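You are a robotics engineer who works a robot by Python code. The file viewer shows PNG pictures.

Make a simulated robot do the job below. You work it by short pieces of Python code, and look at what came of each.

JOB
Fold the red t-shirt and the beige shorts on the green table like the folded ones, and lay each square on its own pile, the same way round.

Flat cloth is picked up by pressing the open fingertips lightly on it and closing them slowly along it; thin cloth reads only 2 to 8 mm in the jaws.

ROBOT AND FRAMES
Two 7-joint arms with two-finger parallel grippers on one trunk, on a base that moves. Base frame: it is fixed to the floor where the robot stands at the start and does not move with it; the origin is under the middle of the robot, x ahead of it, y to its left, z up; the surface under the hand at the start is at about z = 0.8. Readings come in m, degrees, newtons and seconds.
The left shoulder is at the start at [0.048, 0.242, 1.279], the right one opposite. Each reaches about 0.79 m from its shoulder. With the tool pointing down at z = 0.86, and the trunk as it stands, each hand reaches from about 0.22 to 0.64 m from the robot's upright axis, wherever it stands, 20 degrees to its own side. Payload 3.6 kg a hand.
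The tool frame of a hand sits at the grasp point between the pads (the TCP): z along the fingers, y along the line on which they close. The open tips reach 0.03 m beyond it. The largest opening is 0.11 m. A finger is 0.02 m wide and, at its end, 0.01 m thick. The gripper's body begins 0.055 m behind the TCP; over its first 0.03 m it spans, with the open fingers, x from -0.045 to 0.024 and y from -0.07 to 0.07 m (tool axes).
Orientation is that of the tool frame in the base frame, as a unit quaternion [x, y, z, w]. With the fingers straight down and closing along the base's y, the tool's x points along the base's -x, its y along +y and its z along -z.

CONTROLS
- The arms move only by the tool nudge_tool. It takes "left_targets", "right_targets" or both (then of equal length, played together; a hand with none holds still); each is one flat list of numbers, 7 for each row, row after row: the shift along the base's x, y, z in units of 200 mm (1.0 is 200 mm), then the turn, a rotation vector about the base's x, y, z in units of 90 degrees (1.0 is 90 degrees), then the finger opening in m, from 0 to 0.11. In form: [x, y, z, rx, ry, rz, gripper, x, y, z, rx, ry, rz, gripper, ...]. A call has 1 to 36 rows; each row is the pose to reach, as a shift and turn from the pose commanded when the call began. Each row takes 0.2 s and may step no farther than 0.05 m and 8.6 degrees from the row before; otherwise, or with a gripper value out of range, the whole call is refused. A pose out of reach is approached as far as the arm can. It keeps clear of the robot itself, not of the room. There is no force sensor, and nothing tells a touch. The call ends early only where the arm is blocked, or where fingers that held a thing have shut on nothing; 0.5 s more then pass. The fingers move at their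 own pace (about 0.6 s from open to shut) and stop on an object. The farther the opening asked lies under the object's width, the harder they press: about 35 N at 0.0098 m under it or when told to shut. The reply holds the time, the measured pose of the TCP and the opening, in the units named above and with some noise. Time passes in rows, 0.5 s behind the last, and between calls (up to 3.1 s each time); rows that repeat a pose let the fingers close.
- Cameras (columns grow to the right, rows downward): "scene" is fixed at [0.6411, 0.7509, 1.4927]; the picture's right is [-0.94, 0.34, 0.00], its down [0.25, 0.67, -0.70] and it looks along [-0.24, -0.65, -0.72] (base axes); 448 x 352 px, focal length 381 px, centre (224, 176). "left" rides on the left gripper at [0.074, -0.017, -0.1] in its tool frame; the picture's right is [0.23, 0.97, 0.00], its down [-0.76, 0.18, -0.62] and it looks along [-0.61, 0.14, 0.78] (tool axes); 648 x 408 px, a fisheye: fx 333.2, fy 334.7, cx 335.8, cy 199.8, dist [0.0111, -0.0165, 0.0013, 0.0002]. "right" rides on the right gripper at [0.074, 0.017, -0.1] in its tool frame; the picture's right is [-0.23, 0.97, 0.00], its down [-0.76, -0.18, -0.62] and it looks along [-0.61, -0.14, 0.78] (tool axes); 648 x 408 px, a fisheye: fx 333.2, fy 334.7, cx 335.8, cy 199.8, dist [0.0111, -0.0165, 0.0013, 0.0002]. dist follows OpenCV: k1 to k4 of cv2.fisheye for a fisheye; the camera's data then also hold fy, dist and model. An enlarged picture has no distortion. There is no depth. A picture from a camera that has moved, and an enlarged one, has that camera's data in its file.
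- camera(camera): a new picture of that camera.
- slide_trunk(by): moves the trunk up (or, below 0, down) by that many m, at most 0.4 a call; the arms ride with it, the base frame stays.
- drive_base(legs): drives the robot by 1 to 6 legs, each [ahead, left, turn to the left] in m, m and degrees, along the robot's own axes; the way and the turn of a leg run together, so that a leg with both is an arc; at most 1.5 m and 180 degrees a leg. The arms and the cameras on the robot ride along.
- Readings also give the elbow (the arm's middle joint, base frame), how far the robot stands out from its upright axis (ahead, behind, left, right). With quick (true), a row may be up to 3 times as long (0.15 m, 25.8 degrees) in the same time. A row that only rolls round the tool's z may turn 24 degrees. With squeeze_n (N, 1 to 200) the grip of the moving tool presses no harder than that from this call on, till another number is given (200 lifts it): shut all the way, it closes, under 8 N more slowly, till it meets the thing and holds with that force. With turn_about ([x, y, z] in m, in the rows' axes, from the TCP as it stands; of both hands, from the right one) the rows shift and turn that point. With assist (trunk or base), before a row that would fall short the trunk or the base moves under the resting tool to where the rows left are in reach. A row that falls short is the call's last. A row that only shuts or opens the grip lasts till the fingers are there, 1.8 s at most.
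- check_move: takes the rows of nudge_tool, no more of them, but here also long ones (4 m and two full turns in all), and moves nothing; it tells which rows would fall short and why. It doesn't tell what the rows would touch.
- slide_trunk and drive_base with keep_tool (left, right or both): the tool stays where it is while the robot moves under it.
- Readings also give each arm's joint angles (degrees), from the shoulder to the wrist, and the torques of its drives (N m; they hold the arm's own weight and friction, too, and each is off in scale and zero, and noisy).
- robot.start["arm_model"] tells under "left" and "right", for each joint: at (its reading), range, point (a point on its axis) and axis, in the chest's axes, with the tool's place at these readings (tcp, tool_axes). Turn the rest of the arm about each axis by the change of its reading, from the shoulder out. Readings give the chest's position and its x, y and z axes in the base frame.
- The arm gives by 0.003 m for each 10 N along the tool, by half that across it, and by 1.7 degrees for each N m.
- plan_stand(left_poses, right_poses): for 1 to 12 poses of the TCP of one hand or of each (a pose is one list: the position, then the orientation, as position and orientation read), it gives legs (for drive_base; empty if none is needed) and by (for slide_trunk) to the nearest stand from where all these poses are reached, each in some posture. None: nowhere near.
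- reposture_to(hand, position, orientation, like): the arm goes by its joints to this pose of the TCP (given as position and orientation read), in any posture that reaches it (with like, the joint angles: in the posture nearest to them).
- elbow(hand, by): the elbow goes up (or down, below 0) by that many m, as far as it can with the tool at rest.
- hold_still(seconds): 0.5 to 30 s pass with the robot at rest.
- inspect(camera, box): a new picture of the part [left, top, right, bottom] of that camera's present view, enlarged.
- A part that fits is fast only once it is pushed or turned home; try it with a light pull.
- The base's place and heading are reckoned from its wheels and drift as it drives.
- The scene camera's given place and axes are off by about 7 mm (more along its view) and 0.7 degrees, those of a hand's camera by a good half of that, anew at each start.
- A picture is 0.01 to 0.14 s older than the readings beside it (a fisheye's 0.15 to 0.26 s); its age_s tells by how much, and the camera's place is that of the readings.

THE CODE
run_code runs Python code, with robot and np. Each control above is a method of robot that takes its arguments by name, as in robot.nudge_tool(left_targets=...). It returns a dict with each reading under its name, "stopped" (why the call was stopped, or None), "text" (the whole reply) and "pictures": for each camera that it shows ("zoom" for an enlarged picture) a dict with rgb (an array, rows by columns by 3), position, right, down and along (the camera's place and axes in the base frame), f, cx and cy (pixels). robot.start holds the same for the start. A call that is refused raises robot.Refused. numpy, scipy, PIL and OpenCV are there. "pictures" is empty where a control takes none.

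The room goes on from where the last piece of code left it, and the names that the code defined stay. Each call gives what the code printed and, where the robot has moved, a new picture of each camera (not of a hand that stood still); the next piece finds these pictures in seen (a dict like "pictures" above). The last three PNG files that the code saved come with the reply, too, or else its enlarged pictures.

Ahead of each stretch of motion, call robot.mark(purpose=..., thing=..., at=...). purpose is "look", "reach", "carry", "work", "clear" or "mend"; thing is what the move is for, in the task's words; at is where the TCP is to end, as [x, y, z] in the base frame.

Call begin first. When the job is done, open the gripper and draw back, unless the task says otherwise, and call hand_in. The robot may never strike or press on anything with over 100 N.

Request:
begin()

```text
The code runs in /workdir/runs/start0.
time: 0.0
left_position: [0.271, 0.3956, 1.126]
left_orientation: [-0.003, 1.0, 0.0, 0.001]
left_width: 0.1101
left_joint angles: [15.1, 127.2, -23.2, 137.4, 129.3, -67.9, 49.1]
left_joint torques: [4.47, 9.68, 4.03, -2.55, -0.02, 0.06, 0.03]
left_elbow: [0.0401, 0.497, 1.46]
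right_position: [0.2858, 0.0324, 1.0497]
right_orientation: [0.003, 1.0, 0.003, 0.003]
right_width: 0.1101
right_joint angles: [93.0, 6.3, -96.4, 117.1, -126.4, 102.0, -100.2]
right_joint torques: [19.01, -1.49, 8.77, 0.65, 0.1, 0.19, -0.24]
right_elbow: [0.361, -0.2471, 1.2678]
trunk travel left (down, up): [-0.394, 0.369]
robot x, y, heading: [-0.0021, -0.0001, 0.1]
stands out: [0.42, 0.28, 0.58, 0.31]
chest position: [0.0279, 0.0002, 1.2805]
chest axes: [[0.997, 0.0, -0.0769], [0.0, 1.0, -0.0002], [0.0769, 0.0002, 0.997]]
at 0 s; pictures: scene, right, left
```

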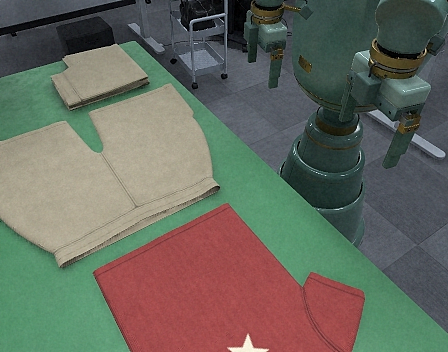

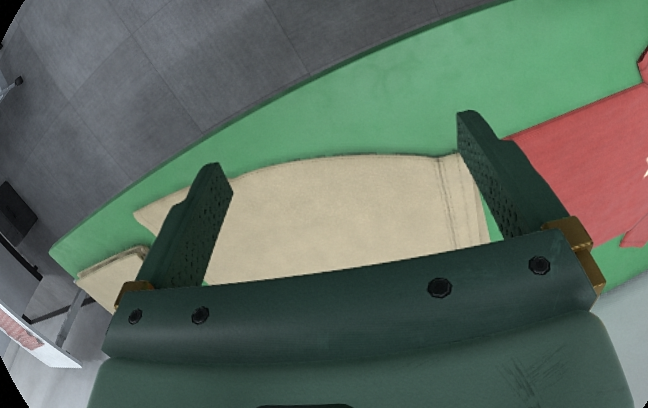

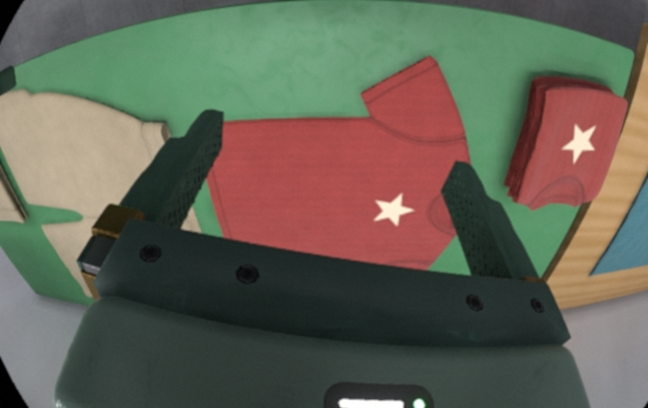

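```python
import numpy as np, cv2
from PIL import Image
print(robot.start.keys())
for k,v in robot.start['pictures'].items():
    print(k, {a:(b if a!='rgb' else b.shape) for a,b in v.items()})
print(robot.start['arm_model'])
print(robot.start['text'])
for k,v in robot.start['pictures'].items():
    Image.fromarray(v['rgb']).resize((v['rgb'].shape[1]*2,v['rgb'].shape[0]*2),Image.LANCZOS).save(f's_{k}.png')
```

```text
dict_keys(['stopped', 'text', 'time', 'left_position', 'left_orientation', 'left_width', 'left_joint angles', 'left_joint torques', 'left_elbow', 'right_position', 'right_orientation', 'right_width', 'right_joint angles', 'right_joint torques', 'right_elbow', 'trunk travel left (down, up)', 'robot x, y, heading', 'stands out', 'chest position', 'chest axes', 'pictures', 'arm_model'])
scene {'position': array([0.6411, 0.7509, 1.4927]), 'right': array([-0.9397,  0.3419,  0.    ]), 'down': array([ 0.2455,  0.6748, -0.696 ]), 'along': array([-0.2379, -0.654 , -0.7181]), 'f': 381.3, 'cx': 224.0, 'cy': 176.0, 'age_s': 0.051, 'rgb': (352, 448, 3)}
right {'position': array([0.211 , 0.0497, 1.15  ]), 'right': array([0.2315, 0.9728, 0.0069]), 'down': array([ 0.7569, -0.1845,  0.6271]), 'along': array([ 0.6112, -0.14  , -0.779 ]), 'f': 333.2, 'cx': 335.8, 'cy': 199.8, 'fy': 334.7, 'dist': array([ 0.0111, -0.0165,  0.0013,  0.0002]), 'model': 'fisheye', 'age_s': 0.228, 'rgb': (408, 648, 3)}
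left {'position': array([0.1962, 0.3787, 1.2265]), 'right': array([-0.2336,  0.9723, -0.0016]), 'down': array([0.7587, 0.1833, 0.6252]), 'along': array([ 0.6082,  0.1449, -0.7805]), 'f': 333.2, 'cx': 335.8, 'cy': 199.8, 'fy': 334.7, 'dist': array([ 0.0111, -0.0165,  0.0013,  0.0002]), 'model': 'fisheye', 'age_s': 0.244, 'rgb': (408, 648, 3)}
{'left': {'at': [15.14, 127.21, -23.23, 137.43, 129.34, -67.89, 49.09], 'range': [[-66.0, 170.0], [-23.0, 147.0], [-147.0, 147.0], [2.0, 144.0], [-164.0, 164.0], [-164.0, 164.0], [-172.0, 172.0]], 'point': [[0.0195, 0.1734, 0.0003], [0.0195, 0.2415, 0.0003], [0.0047, 0.316, 0.0549], [-0.0016, 0.4969, 0.1806], [0.0873, 0.4785, 0.1472], [0.2385, 0.3953, 0.0547], [0.2429, 0.3953, -0.0001]], 'axis': [[0.0, -1.0, -0.0002], [0.9652, 0.0, 0.2616], [0.1582, -0.7963, -0.5838], [-0.1893, 0.5558, -0.8095], [-0.7721, 0.4251, 0.4724], [-0.6885, -0.5709, 0.4471], [-0.0794, 0.0004, 0.9968]], 'slides': [False, False, False, False, False, False, False], 'tcp': [0.2536, 0.3952, -0.1347], 'tool_axes': [[-0.9968, -0.0062, -0.0794], [-0.0061, 1.0, -0.0009], [0.0794, -0.0004, -0.9968]]}, 'right': {'at': [93.03, 6.26, -96.42, 117.15, -126.37, 102.01, -100.24], 'range': [[-66.0, 170.0], [-23.0, 147.0], [-147.0, 147.0], [2.0, 144.0], [-164.0, 164.0], [-164.0, 164.0], [-172.0, 172.0]], 'point': [[0.0195, -0.1739, 0.0002], [0.0195, -0.242, 0.0002], [0.1125, -0.2522, 0.0051], [0.3326, -0.2472, 0.0136], [0.3275, -0.1513, 0.0027], [0.2587, 0.0306, -0.0205], [0.2632, 0.0309, -0.0753]], 'axis': [[0.0, -1.0, -0.0002], [0.0532, 0.0002, -0.9986], [0.9926, -0.1091, 0.0528], [-0.0407, 0.111, 0.993], [-0.3513, 0.9288, -0.1182], [-0.807, 0.161, -0.5682], [0.083, 0.006, -0.9965]], 'slides': [False, False, False, False, False, False, False], 'tcp': [0.2744, 0.0318, -0.2098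], 'tool_axes': [[-0.9965, 0.0048, -0.083], [0.0043, 1.0, 0.0064], [0.083, 0.006, -0.9965]]}}
time: 0.0
left_position: [0.271, 0.3956, 1.126]
left_orientation: [-0.003, 1.0, 0.0, 0.001]
left_width: 0.1101
left_joint angles: [15.1, 127.2, -23.2, 137.4, 129.3, -67.9, 49.1]
left_joint torques: [4.47, 9.68, 4.03, -2.55, -0.02, 0.06, 0.03]
left_elbow: [0.0401, 0.497, 1.46]
right_position: [0.2858, 0.0324, 1.0497]
right_orientation: [0.003, 1.0, 0.003, 0.003]
right_width: 0.1101
right_joint angles: [93.0, 6.3, -96.4, 117.1, -126.4, 102.0, -100.2]
right_joint torques: [19.01, -1.49, 8.77, 0.65, 0.1, 0.19, -0.24]
right_elbow: [0.361, -0.2471, 1.2678]
trunk travel left (down, up): [-0.394, 0.369]
robot x, y, heading: [-0.0021, -0.0001, 0.1]
stands out: [0.42, 0.28, 0.58, 0.31]
chest position: [0.0279, 0.0002, 1.2805]
chest axes: [[0.997, 0.0, -0.0769], [0.0, 1.0, -0.0002], [0.0769, 0.0002, 0.997]]
at 0 s; pictures: s_scene.png, s_right.png, s_left.png
```

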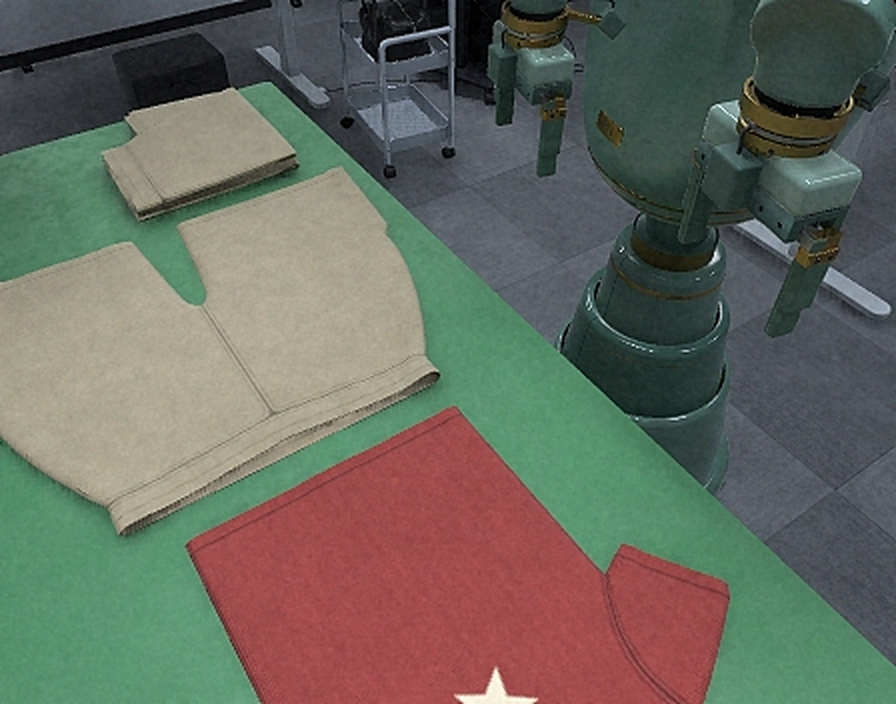

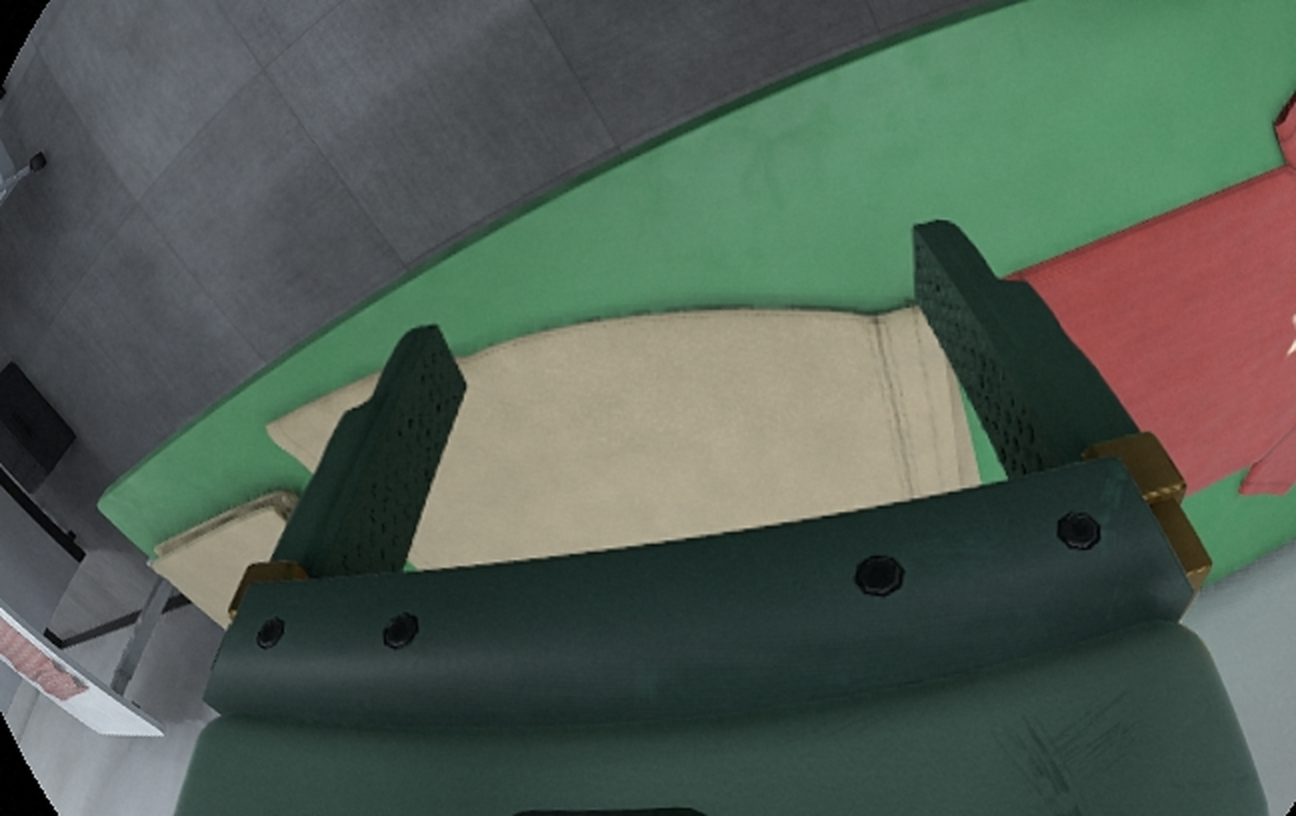

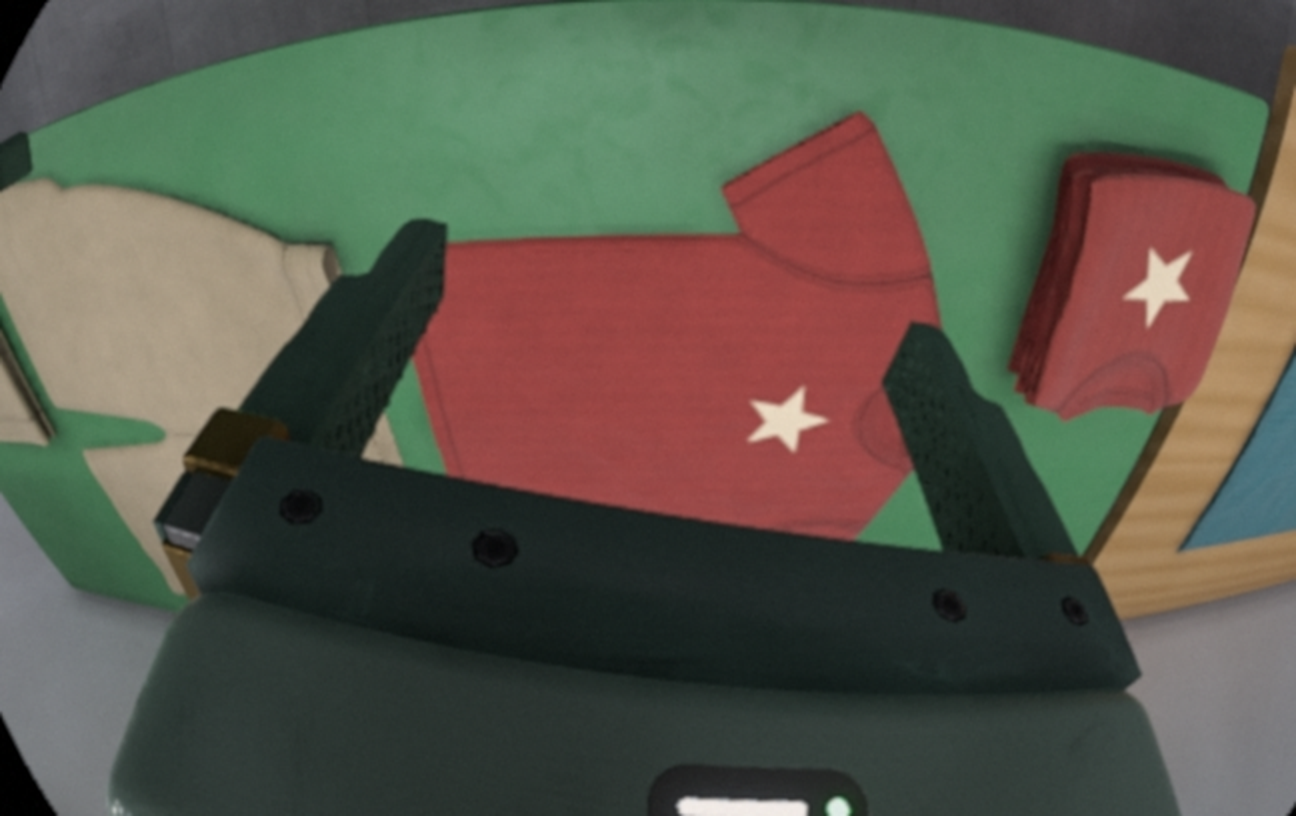

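```python
from scipy.spatial.transform import Rotation as Rot
def proj(pic,P):
    P=np.asarray(P,float); d=P-pic['position']
    x=d@pic['right']; y=d@pic['down']; z=d@pic['along']
    if pic.get('model')=='fisheye':
        r=np.hypot(x,y); th=np.arctan2(r,z); k=pic['dist']
        td=th*(1+k[0]*th**2+k[1]*th**4+k[2]*th**6+k[3]*th**8)
        s=td/np.maximum(r,1e-9)
        u=pic['cx']+pic['f']*x*s; v=pic['cy']+pic['fy']*y*s
        bad=th>1.35
    else:
        u=pic['cx']+pic['f']*x/z; v=pic['cy']+pic.get('fy',pic['f'])*y/z; bad=z<=0
    u=np.where(bad,-1e4,u); v=np.where(bad,-1e4,v)
    return np.stack([u,v],-1)
def ray(pic,u,v):
    a=(u-pic['cx'])/pic['f']; b=(v-pic['cy'])/pic.get('fy',pic['f'])
    if pic.get('model')=='fisheye':
        td=np.hypot(a,b); k=pic['dist']; th=td
        for i in range(20):
            th=td/(1+k[0]*th**2+k[1]*th**4+k[2]*th**6+k[3]*th**8)
        s=np.sin(th)/max(td,1e-9)
        d=a*s*pic['right']+b*s*pic['down']+np.cos(th)*pic['along']
    else:
        d=a*pic['right']+b*pic['down']+pic['along']
    return d/np.linalg.norm(d)
def hit(pic,u,v,z=0.8):
    d=ray(pic,u,v); t=(z-pic['position'][2])/d[2]
    return pic['position']+t*d
def tri(obs):
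    A=np.zeros((3,3));b=np.zeros(3)
    for pic,u,v in obs:
        d=ray(pic,u,v); M=np.eye(3)-np.outer(d,d); A+=M; b+=M@pic['position']
    P=np.linalg.solve(A,b)
    return P,[float(np.linalg.norm(np.cross(P-p['position'],ray(p,u,v)))) for p,u,v in obs]
def ortho(pic,x0,x1,y0,y1,z=0.8,res=0.001,grid=0.1,name=None):
    # up = +x, left = +y
    xs=np.arange(x1,x0,-res); ys=np.arange(y1,y0,-res)
    X,Y=np.meshgrid(xs,ys,indexing='ij')
    uv=proj(pic,np.stack([X,Y,np.full_like(X,z)],-1)).astype(np.float32)
    im=cv2.remap(pic['rgb'],uv[...,0],uv[...,1],cv2.INTER_CUBIC)
    im=np.ascontiguousarray(im)
    if grid:
        ov=im.copy()
        for x in np.arange(np.ceil(x0/grid)*grid,x1,grid):
            r=int(round((x1-x)/res)); cv2.line(ov,(0,r),(im.shape[1],r),(255,255,0),1); cv2.putText(im,f'{x:.2f}',(2,r-2),0,0.4,(255,255,255),1);cv2.putText(ov,f'{x:.2f}',(2,r-2),0,0.4,(255,255,255),1)
        for y in np.arange(np.ceil(y0/grid)*grid,y1,grid):
            c=int(round((y1-y)/res)); cv2.line(ov,(c,0),(c,im.shape[0]),(255,255,0),1); cv2.putText(im,f'{y:.2f}',(c+2,12),0,0.4,(255,255,255),1);cv2.putText(ov,f'{y:.2f}',(c+2,12),0,0.4,(255,255,255),1)
        im=cv2.addWeighted(ov,0.35,im,0.65,0)
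    if name: Image.fromarray(im).save(name)
    return im
S0=robot.start['pictures']
for k in S0: ortho(S0[k],0.1,1.1,-0.9,1.2,res=0.0015,name=f'o_{k}.png')
```

```text
at 0 s; pictures: o_scene.png, o_right.png, o_left.png
```

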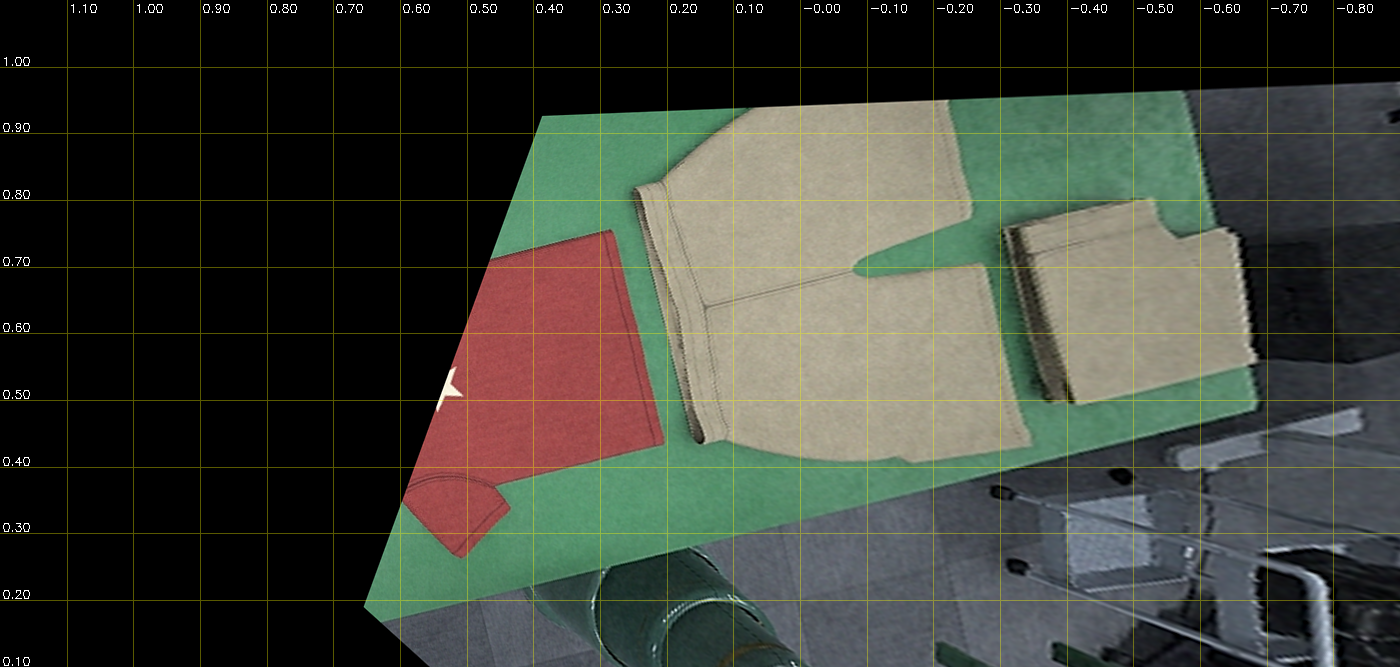

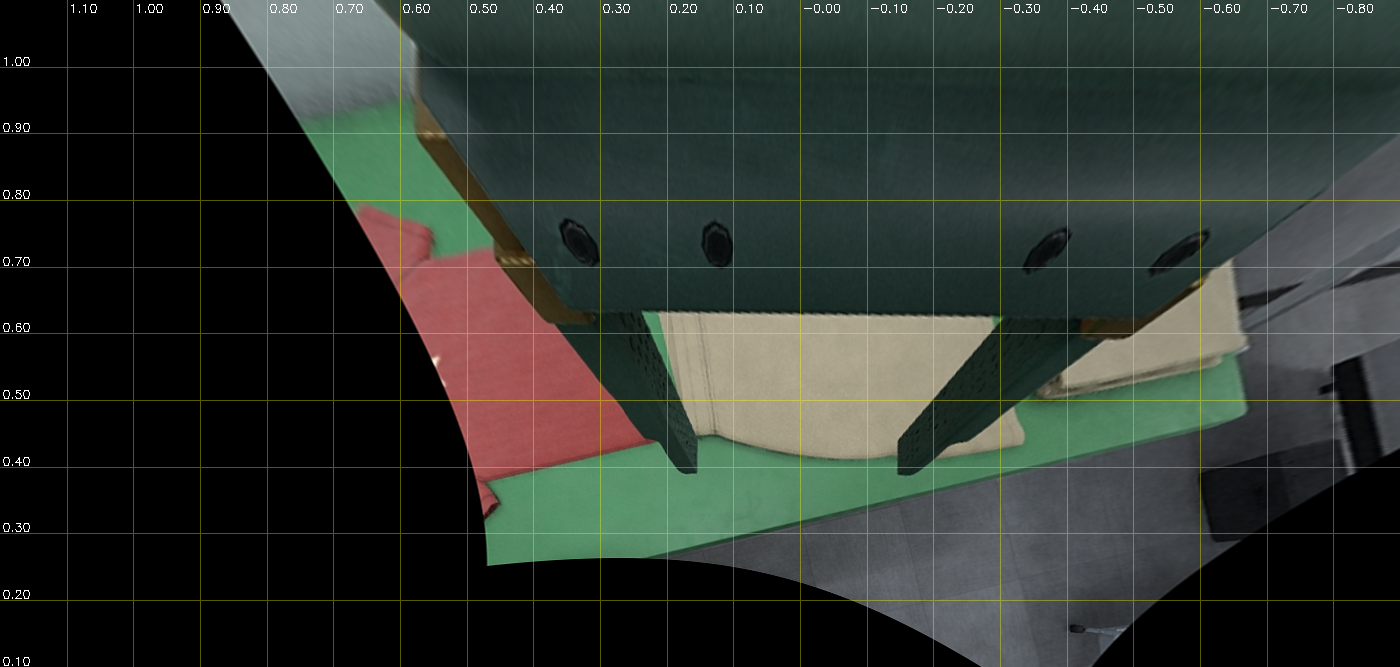

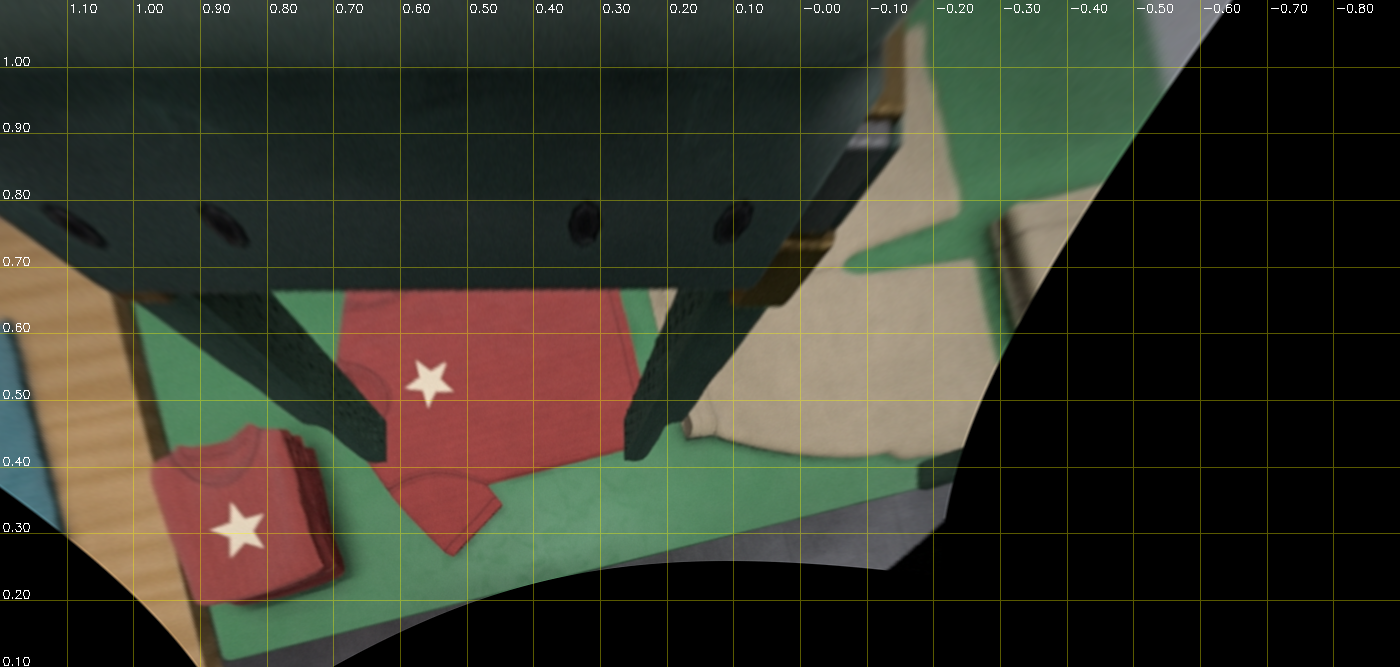

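```python
z1=robot.inspect(camera='left',box=[490,50,648,220])['pictures']['zoom']
z2=robot.inspect(camera='scene',box=[40,30,160,120])['pictures']['zoom']
z3=robot.inspect(camera='right',box=[60,220,160,320])['pictures']['zoom']
print({a:(b if a!='rgb' else b.shape) for a,b in z1.items()})
```

```text
{'position': array([0.1962, 0.3787, 1.2265]), 'right': array([-0.2336,  0.9723, -0.0016]), 'down': array([0.7587, 0.1833, 0.6252]), 'along': array([ 0.6082,  0.1449, -0.7805]), 'f': 615.3, 'cx': -307.0, 'cy': 524.8, 'age_s': 0.244, 'rgb': (648, 648, 3)}
at 0 s; pictures: 002_zoom.png, 003_zoom.png, 004_zoom.png
```

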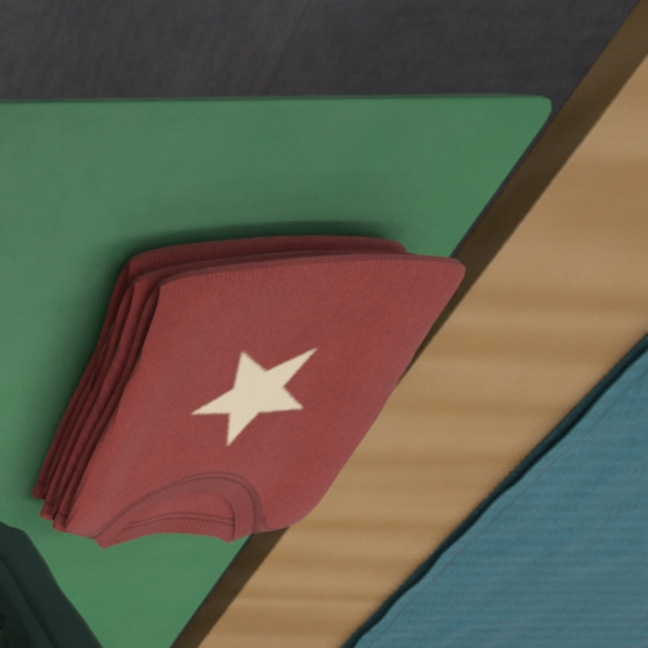

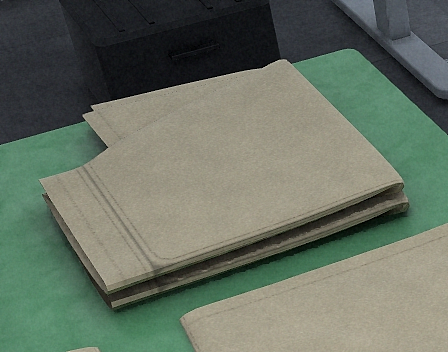

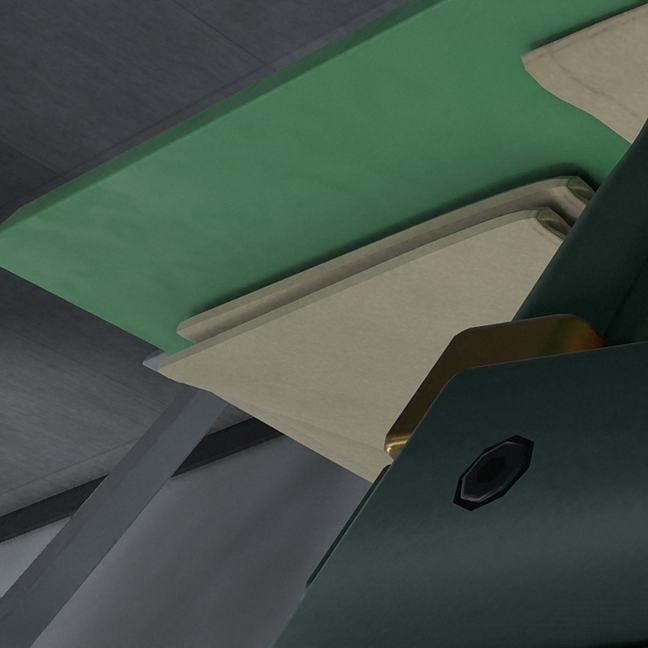

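```python
def zoom(cam,box,name,scale=2):
    z=robot.inspect(camera=cam,box=box)['pictures']['zoom']
    im=Image.fromarray(z['rgb']); 
    if scale!=1: im=im.resize((im.width*scale,im.height*scale),Image.LANCZOS)
    if name: im.save(name)
    return z
za=zoom('scene',[45,60,115,115],'a.png')
zb=zoom('scene',[95,55,165,110],'b.png')
zc=zoom('left',[495,130,580,215],'c.png',1)
```

```text
at 0 s; pictures: a.png, b.png, c.png
```

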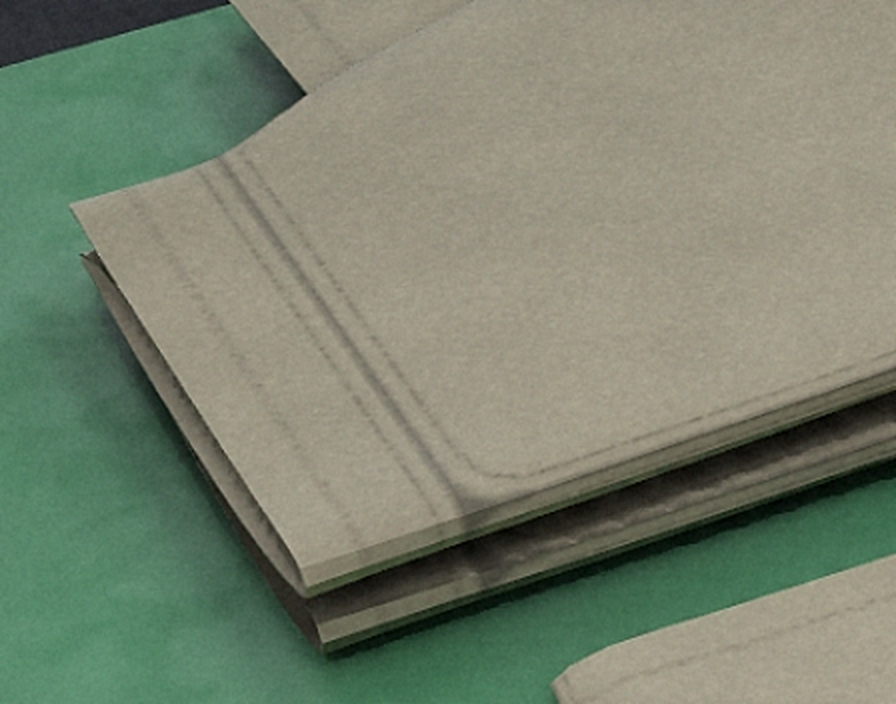

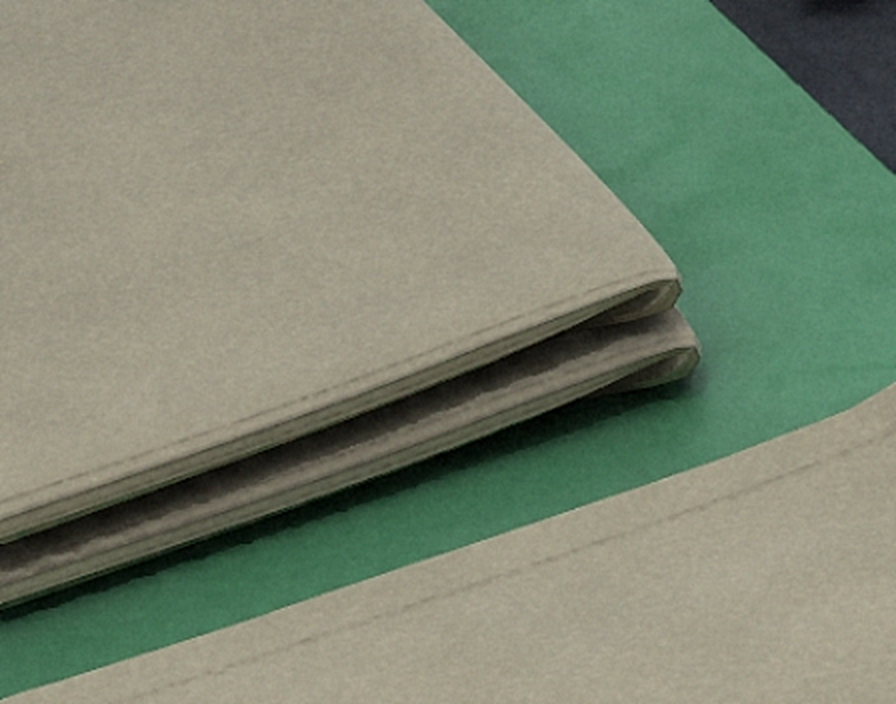

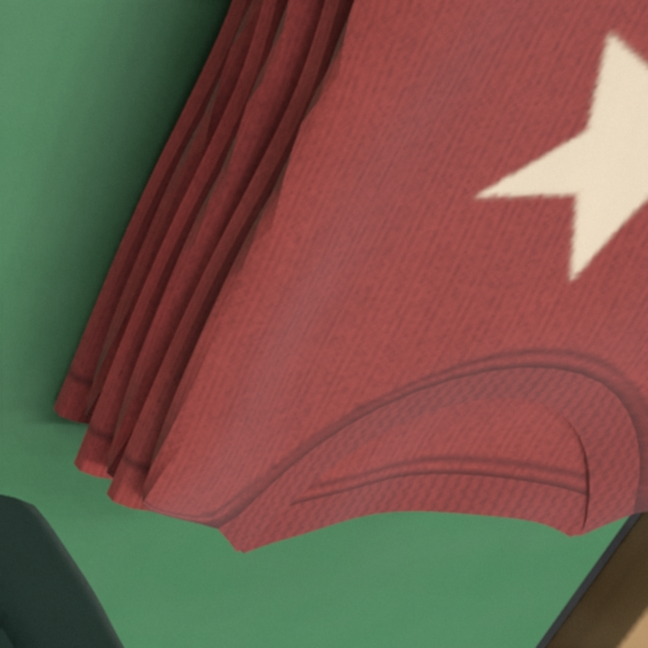

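```python
zd=zoom('left',[340,130,480,280],'a.png',1)
ze=zoom('scene',[40,150,230,290],'b.png')
zf=zoom('left',[500,60,585,145],'c.png',1)
```

```text
at 0 s; pictures: a.png, b.png, c.png
```

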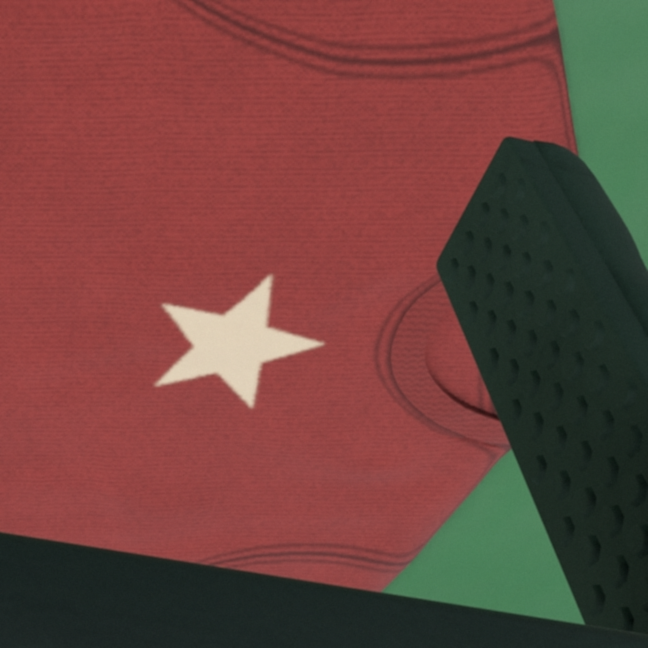

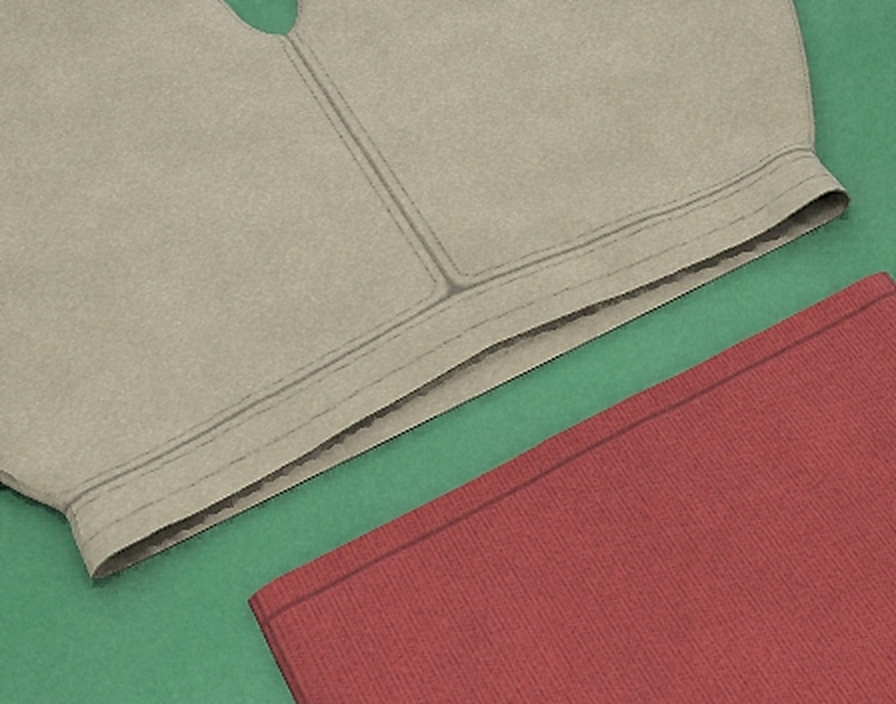

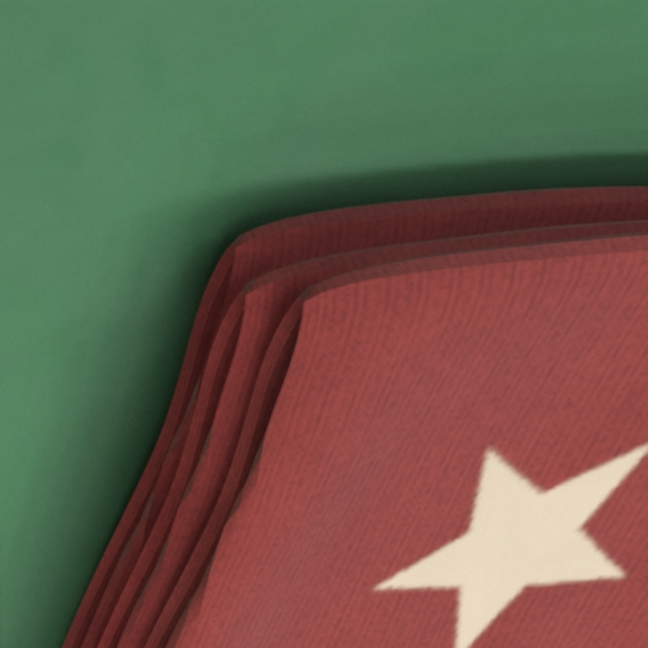

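```python
zs1=zoom('scene',[200,230,400,352],'a.png',2)
zl1=zoom('left',[330,40,490,200],'b.png',1)
zr1=zoom('right',[400,20,648,270],'c.png',1)
```

```text
at 0 s; pictures: a.png, b.png, c.png
```

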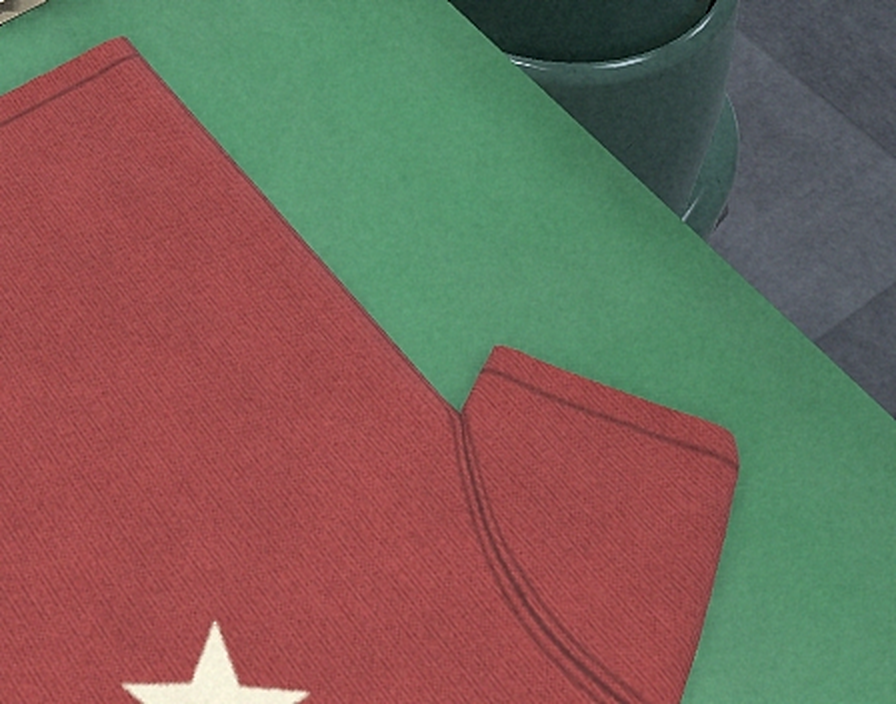

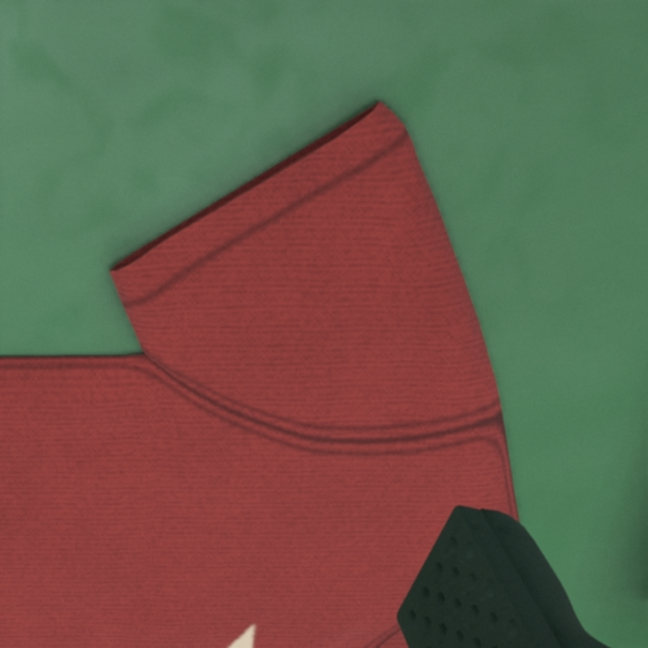

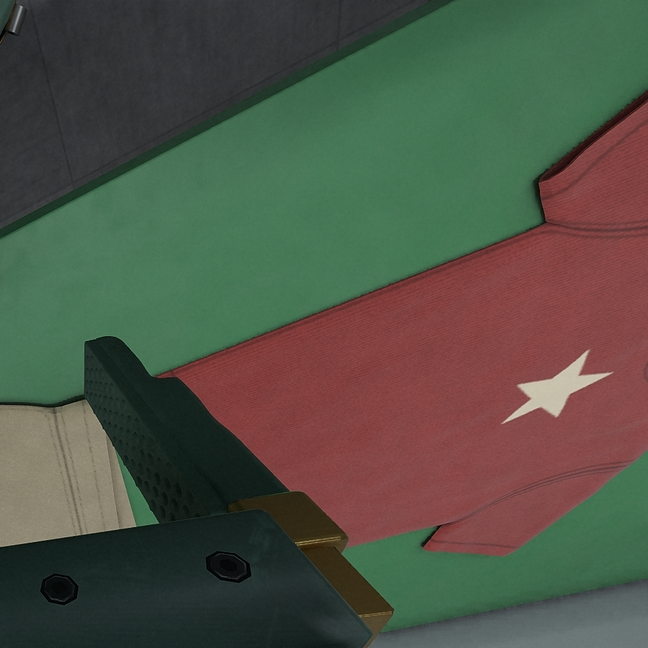

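```python
for nm,o in dict(armpit=[(zs1,230,206),(zl1,145,353),(zr1,546,222)],cuff=[(zs1,248.5,173),(zl1,111,270),(zr1,541,181)],
   starbl=[(zs1,107.5,310.5),(zd,162,304),(zr1,517,385)], starnear=[(zs1,154.5,346),(zd,272,274),(zr1,588,350)], starb2=[(zs1,61,342),(zd,154,386),(zr1,501,424)]).items():
    print(nm,tri(o),'LR',tri(o[1:])[0],'SL',tri(o[:2])[0])
print('star flat',[hit(zd,*p,0.805).round(4) for p in [(325,344),(272,274),(162,304),(154,386),(253,409)]])
print('star pile',[hit(z1,*p,0.805).round(4) for p in [(228,446),(191,414),(242,351),(317,348),(304,408)]])
A=np.array([hit(zd,*p,0.805) for p in [(325,344),(272,274),(162,304),(154,386),(253,409)]])
B=np.array([hit(z1,*p,0.805) for p in [(228,446),(191,414),(242,351),(317,348),(304,408)]])
ra=np.linalg.norm(A-A.mean(0),axis=1); rb=np.linalg.norm(B-B.mean(0),axis=1)
print(ra,rb, 1.2265-(1.2265-0.805)*ra.mean()/rb.mean())
# table edges
L=S0['left'];R=S0['right'];SC=S0['scene']
print('near-left corner',hit(z1,550,98), 'near edge',hit(z1,0,101),'left edge',hit(z1,180,630))
print('near-right corner',hit(z3,0,250),hit(z3,400,25))
print('far right',hit(L,37,292), 'far', hit(zr1,400,628),hit(zr1,640,582))
```

```text
armpit (array([0.37206659, 0.46555672, 0.80797302]), [0.0028668815791711715, 0.004122187117787746, 0.0015289640459087476]) LR [0.37368562 0.47002757 0.80268776] SL [0.37136701 0.46599485 0.80903836]
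cuff (array([0.34231834, 0.44356259, 0.81064141]), [0.0026485512888135333, 0.0034805935024368414, 0.0010448288213558367]) LR [0.34328543 0.44721921 0.80618408] SL [0.34194656 0.44397262 0.81181454]
starbl (array([0.50879529, 0.51440112, 0.81368289]), [0.002310977801955752, 0.005004673521421907, 0.003237558426867108]) LR [0.51344887 0.5200796  0.80735808] SL [0.50711833 0.5150469  0.81385002]
starnear (array([0.48488275, 0.55177256, 0.81347541]), [0.0024027622912581115, 0.005304284878202215, 0.0034131868117916893]) LR [0.4890012  0.55803616 0.80723758] SL [0.48314037 0.55229698 0.8132135 ]
starb2 (array([0.55192856, 0.52445004, 0.81366498]), [0.0022731863270599438, 0.005268090157727424, 0.0036229462650653878]) LR [0.55803736 0.53083897 0.80662445] SL [0.55004439 0.52525635 0.81394403]
star flat [array([0.5157, 0.5931, 0.805 ]), array([0.4863, 0.5586, 0.805 ]), array([0.5112, 0.5206, 0.805 ]), array([0.555 , 0.5311, 0.805 ]), array([0.5578, 0.5769, 0.805 ])]
star pile [array([0.3468, 0.8515, 0.805 ]), array([0.3293, 0.8023, 0.805 ]), array([0.2778, 0.8011, 0.805 ]), array([0.2634, 0.8513, 0.805 ]), array([0.3049, 0.882 , 0.805 ])]
[0.03824333 0.03902877 0.03809073 0.0388751  0.03869066] [0.04455719 0.04324121 0.04520471 0.04324271 0.04437686] 0.8579096162062134
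near-left corner [0.11084686 0.85975556 0.8       ] near edge [0.18531759 0.55598811 0.8       ] left edge [0.5456965  0.97641676 0.8       ]
near-right corner [ 0.4847013 -0.6576136  0.8      ] [ 0.40921144 -0.36919141  0.8       ]
far right [ 1.18276891 -0.47440044  0.8       ] far [0.95004572 0.60570773 0.8       ] [0.90208905 0.86563567 0.8       ]
at 0 s; pictures: none, as the robot has not moved
```

```python
TH=np.radians(13.8); U=np.array([np.cos(TH),np.sin(TH),0]); V=np.array([-np.sin(TH),np.cos(TH),0]); Z=np.array([0,0,1.])
def T2B(u,v,z=0.8): return u*U+v*V+z*Z
def B2T(P): P=np.asarray(P); return np.stack([P@U,P@V,P[...,2]],-1)
def hitT(pic,u,v,z=0.8): return B2T(hit(pic,u,v,z)).round(4)
def orthoT(pic,u0,u1,v0,v1,z=0.805,res=0.001,grid=0.05,name=None,pts=None):
    us=np.arange(u1,u0,-res); vs=np.arange(v1,v0,-res)
    Uu,Vv=np.meshgrid(us,vs,indexing='ij')
    P=Uu[...,None]*U+Vv[...,None]*V+z*Z
    uv=proj(pic,P).astype(np.float32)
    im=np.ascontiguousarray(cv2.remap(pic['rgb'],uv[...,0],uv[...,1],cv2.INTER_CUBIC))
    if grid:
        ov=im.copy()
        for x in np.arange(np.ceil(u0/grid)*grid,u1,grid):
            r=int(round((u1-x)/res)); cv2.line(ov,(0,r),(im.shape[1],r),(255,255,0),1)
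        for y in np.arange(np.ceil(v0/grid)*grid,v1,grid):
            c=int(round((v1-y)/res)); cv2.line(ov,(c,0),(c,im.shape[0]),(255,255,0),1)
        im=cv2.addWeighted(ov,0.25,im,0.75,0)
        for x in np.arange(np.ceil(u0/grid)*grid,u1,grid):
            cv2.putText(im,f'{x:.2f}',(2,int(round((u1-x)/res))-2),0,0.4,(255,255,255),1)
        for y in np.arange(np.ceil(v0/grid)*grid,v1,grid):
            cv2.putText(im,f'{y:.2f}',(int(round((v1-y)/res))+2,12),0,0.4,(255,255,255),1)
    if pts is not None:
        for p in pts: cv2.circle(im,(int(round((v1-p[1])/res)),int(round((u1-p[0])/res))),4,(0,255,255),1)
    if name: Image.fromarray(im).save(name)
    return im
zl2=zoom('left',[170,30,500,290],None,1)
orthoT(zl2,0.28,0.95,0.0,0.85,name='a.png',res=0.0008)
orthoT(z1,0.3,0.65,0.5,0.85,z=0.858,res=0.0005,name='b.png')
orthoT(z2,0.3,0.75,-0.85,-0.4,z=0.835,res=0.0005,name='c.png')
```

```text
at 0 s; pictures: a.png, b.png, c.png
```

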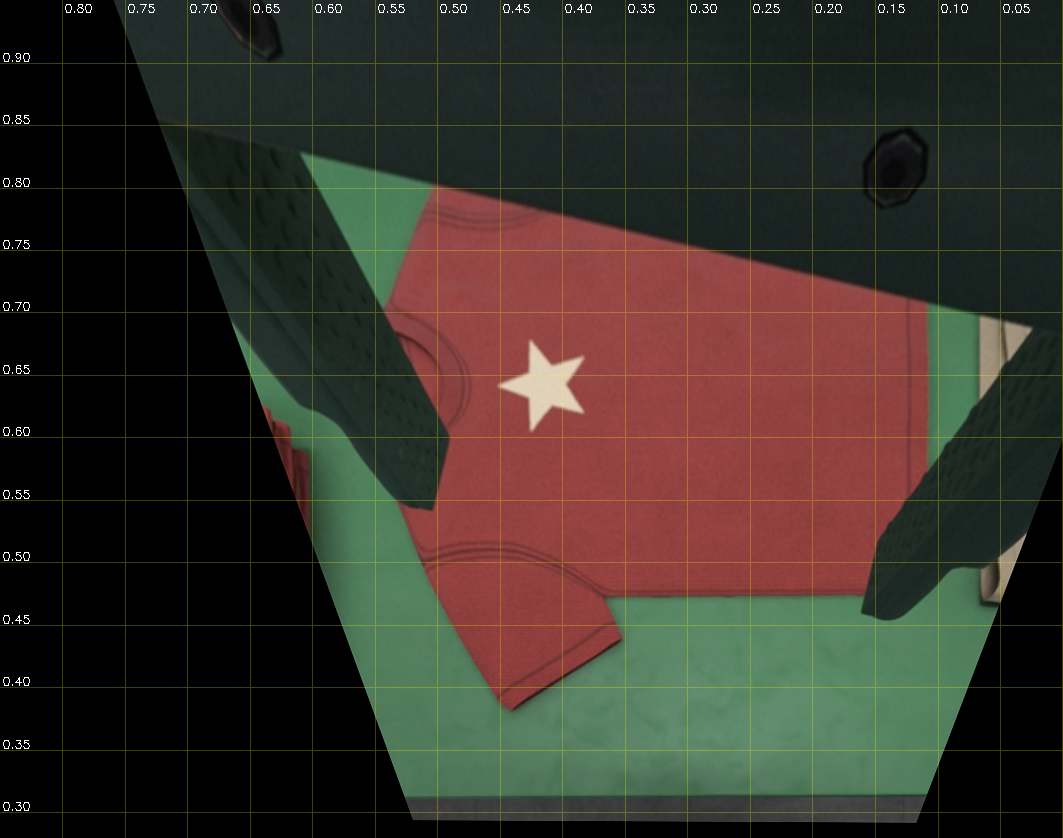

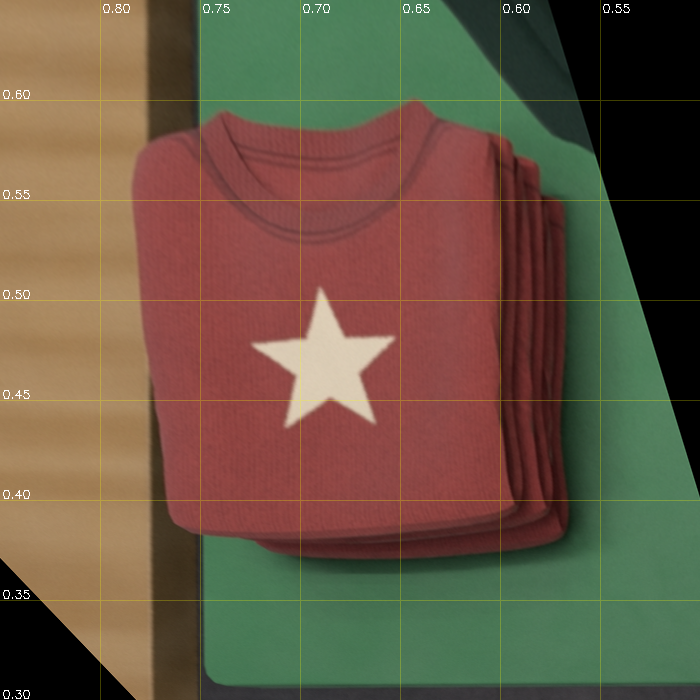

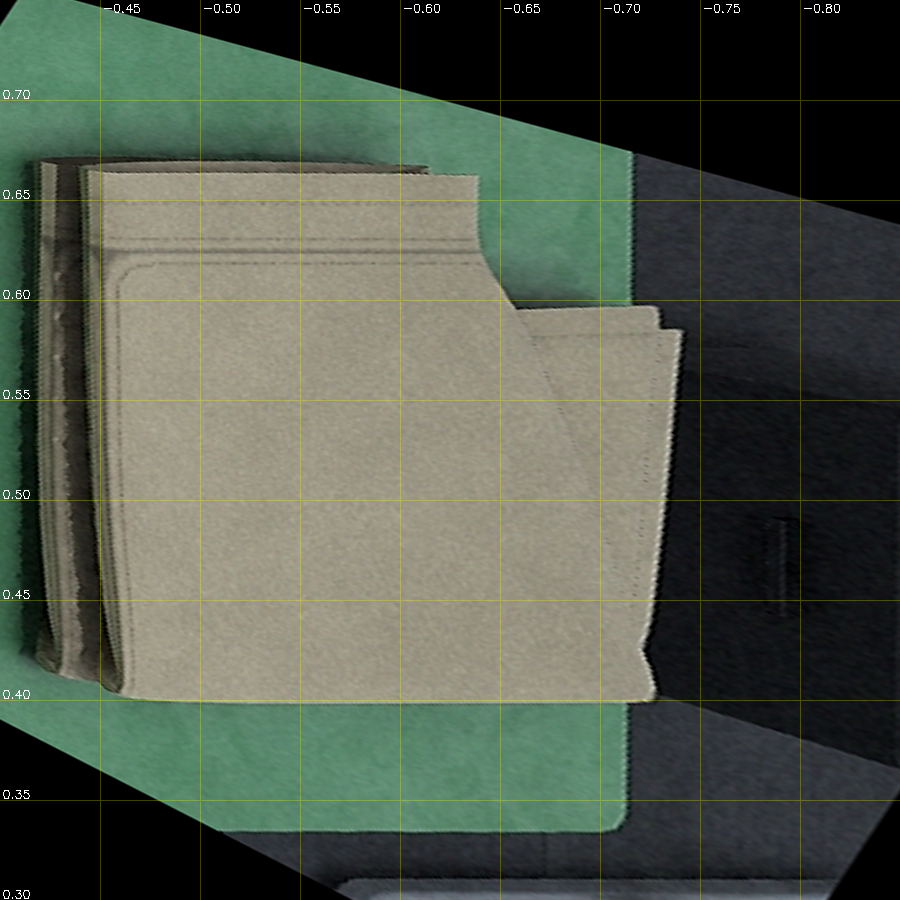

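```python
zs2=zoom('scene',[0,60,250,280],None,1)
orthoT(zs2,0.28,1.1,-0.55,0.2,name='a.png',res=0.0009)
zl3=zoom('left',[0,70,200,320],None,1)
orthoT(zl3,0.28,1.1,-0.55,0.2,name='b.png',res=0.0009)
Image.fromarray(zl3['rgb']).save('c.png')
def Rdown(yaw_deg=0,tilt=0):
    # fingers down, closing along base y turned by yaw; tilt>0 leans fingertips forward (along the turned x)
    R0=Rot.from_quat([0,1,0,0])
    return Rot.from_euler('z',yaw_deg,degrees=True)*Rot.from_euler('y',-tilt,degrees=True)*R0
for x in [0.6,0.7,0.8,0.9]:
  for tilt in [0,30]:
    r=robot.plan_stand(left_poses=[[x,0.2,0.83]+list(Rdown(0,tilt).as_quat())],right_poses=[[x,-0.2,0.83]+list(Rdown(0,tilt).as_quat())])
    print(x,tilt,r['text'] if isinstance(r,dict) else r)
```

```text
0.6 0 legs: [[0.075, 0.0, 0.0]]
by: -0.1
0.6 30 legs: []
by: -0.1
0.7 0 legs: [[0.15, -0.075, 0.0]]
by: -0.2
0.7 30 legs: []
by: -0.3
0.8 0 legs: [[0.3, -0.225, 0.0], [0.0, 0.0, 15.0]]
by: -0.1
0.8 30 legs: [[0.15, -0.075, 0.0]]
by: -0.2
0.9 0 legs: None
by: None
0.9 30 legs: [[0.3, -0.225, 0.0], [0.0, 0.0, 15.0]]
by: -0.1
at 0 s; pictures: scene, a.png, b.png, c.png
```

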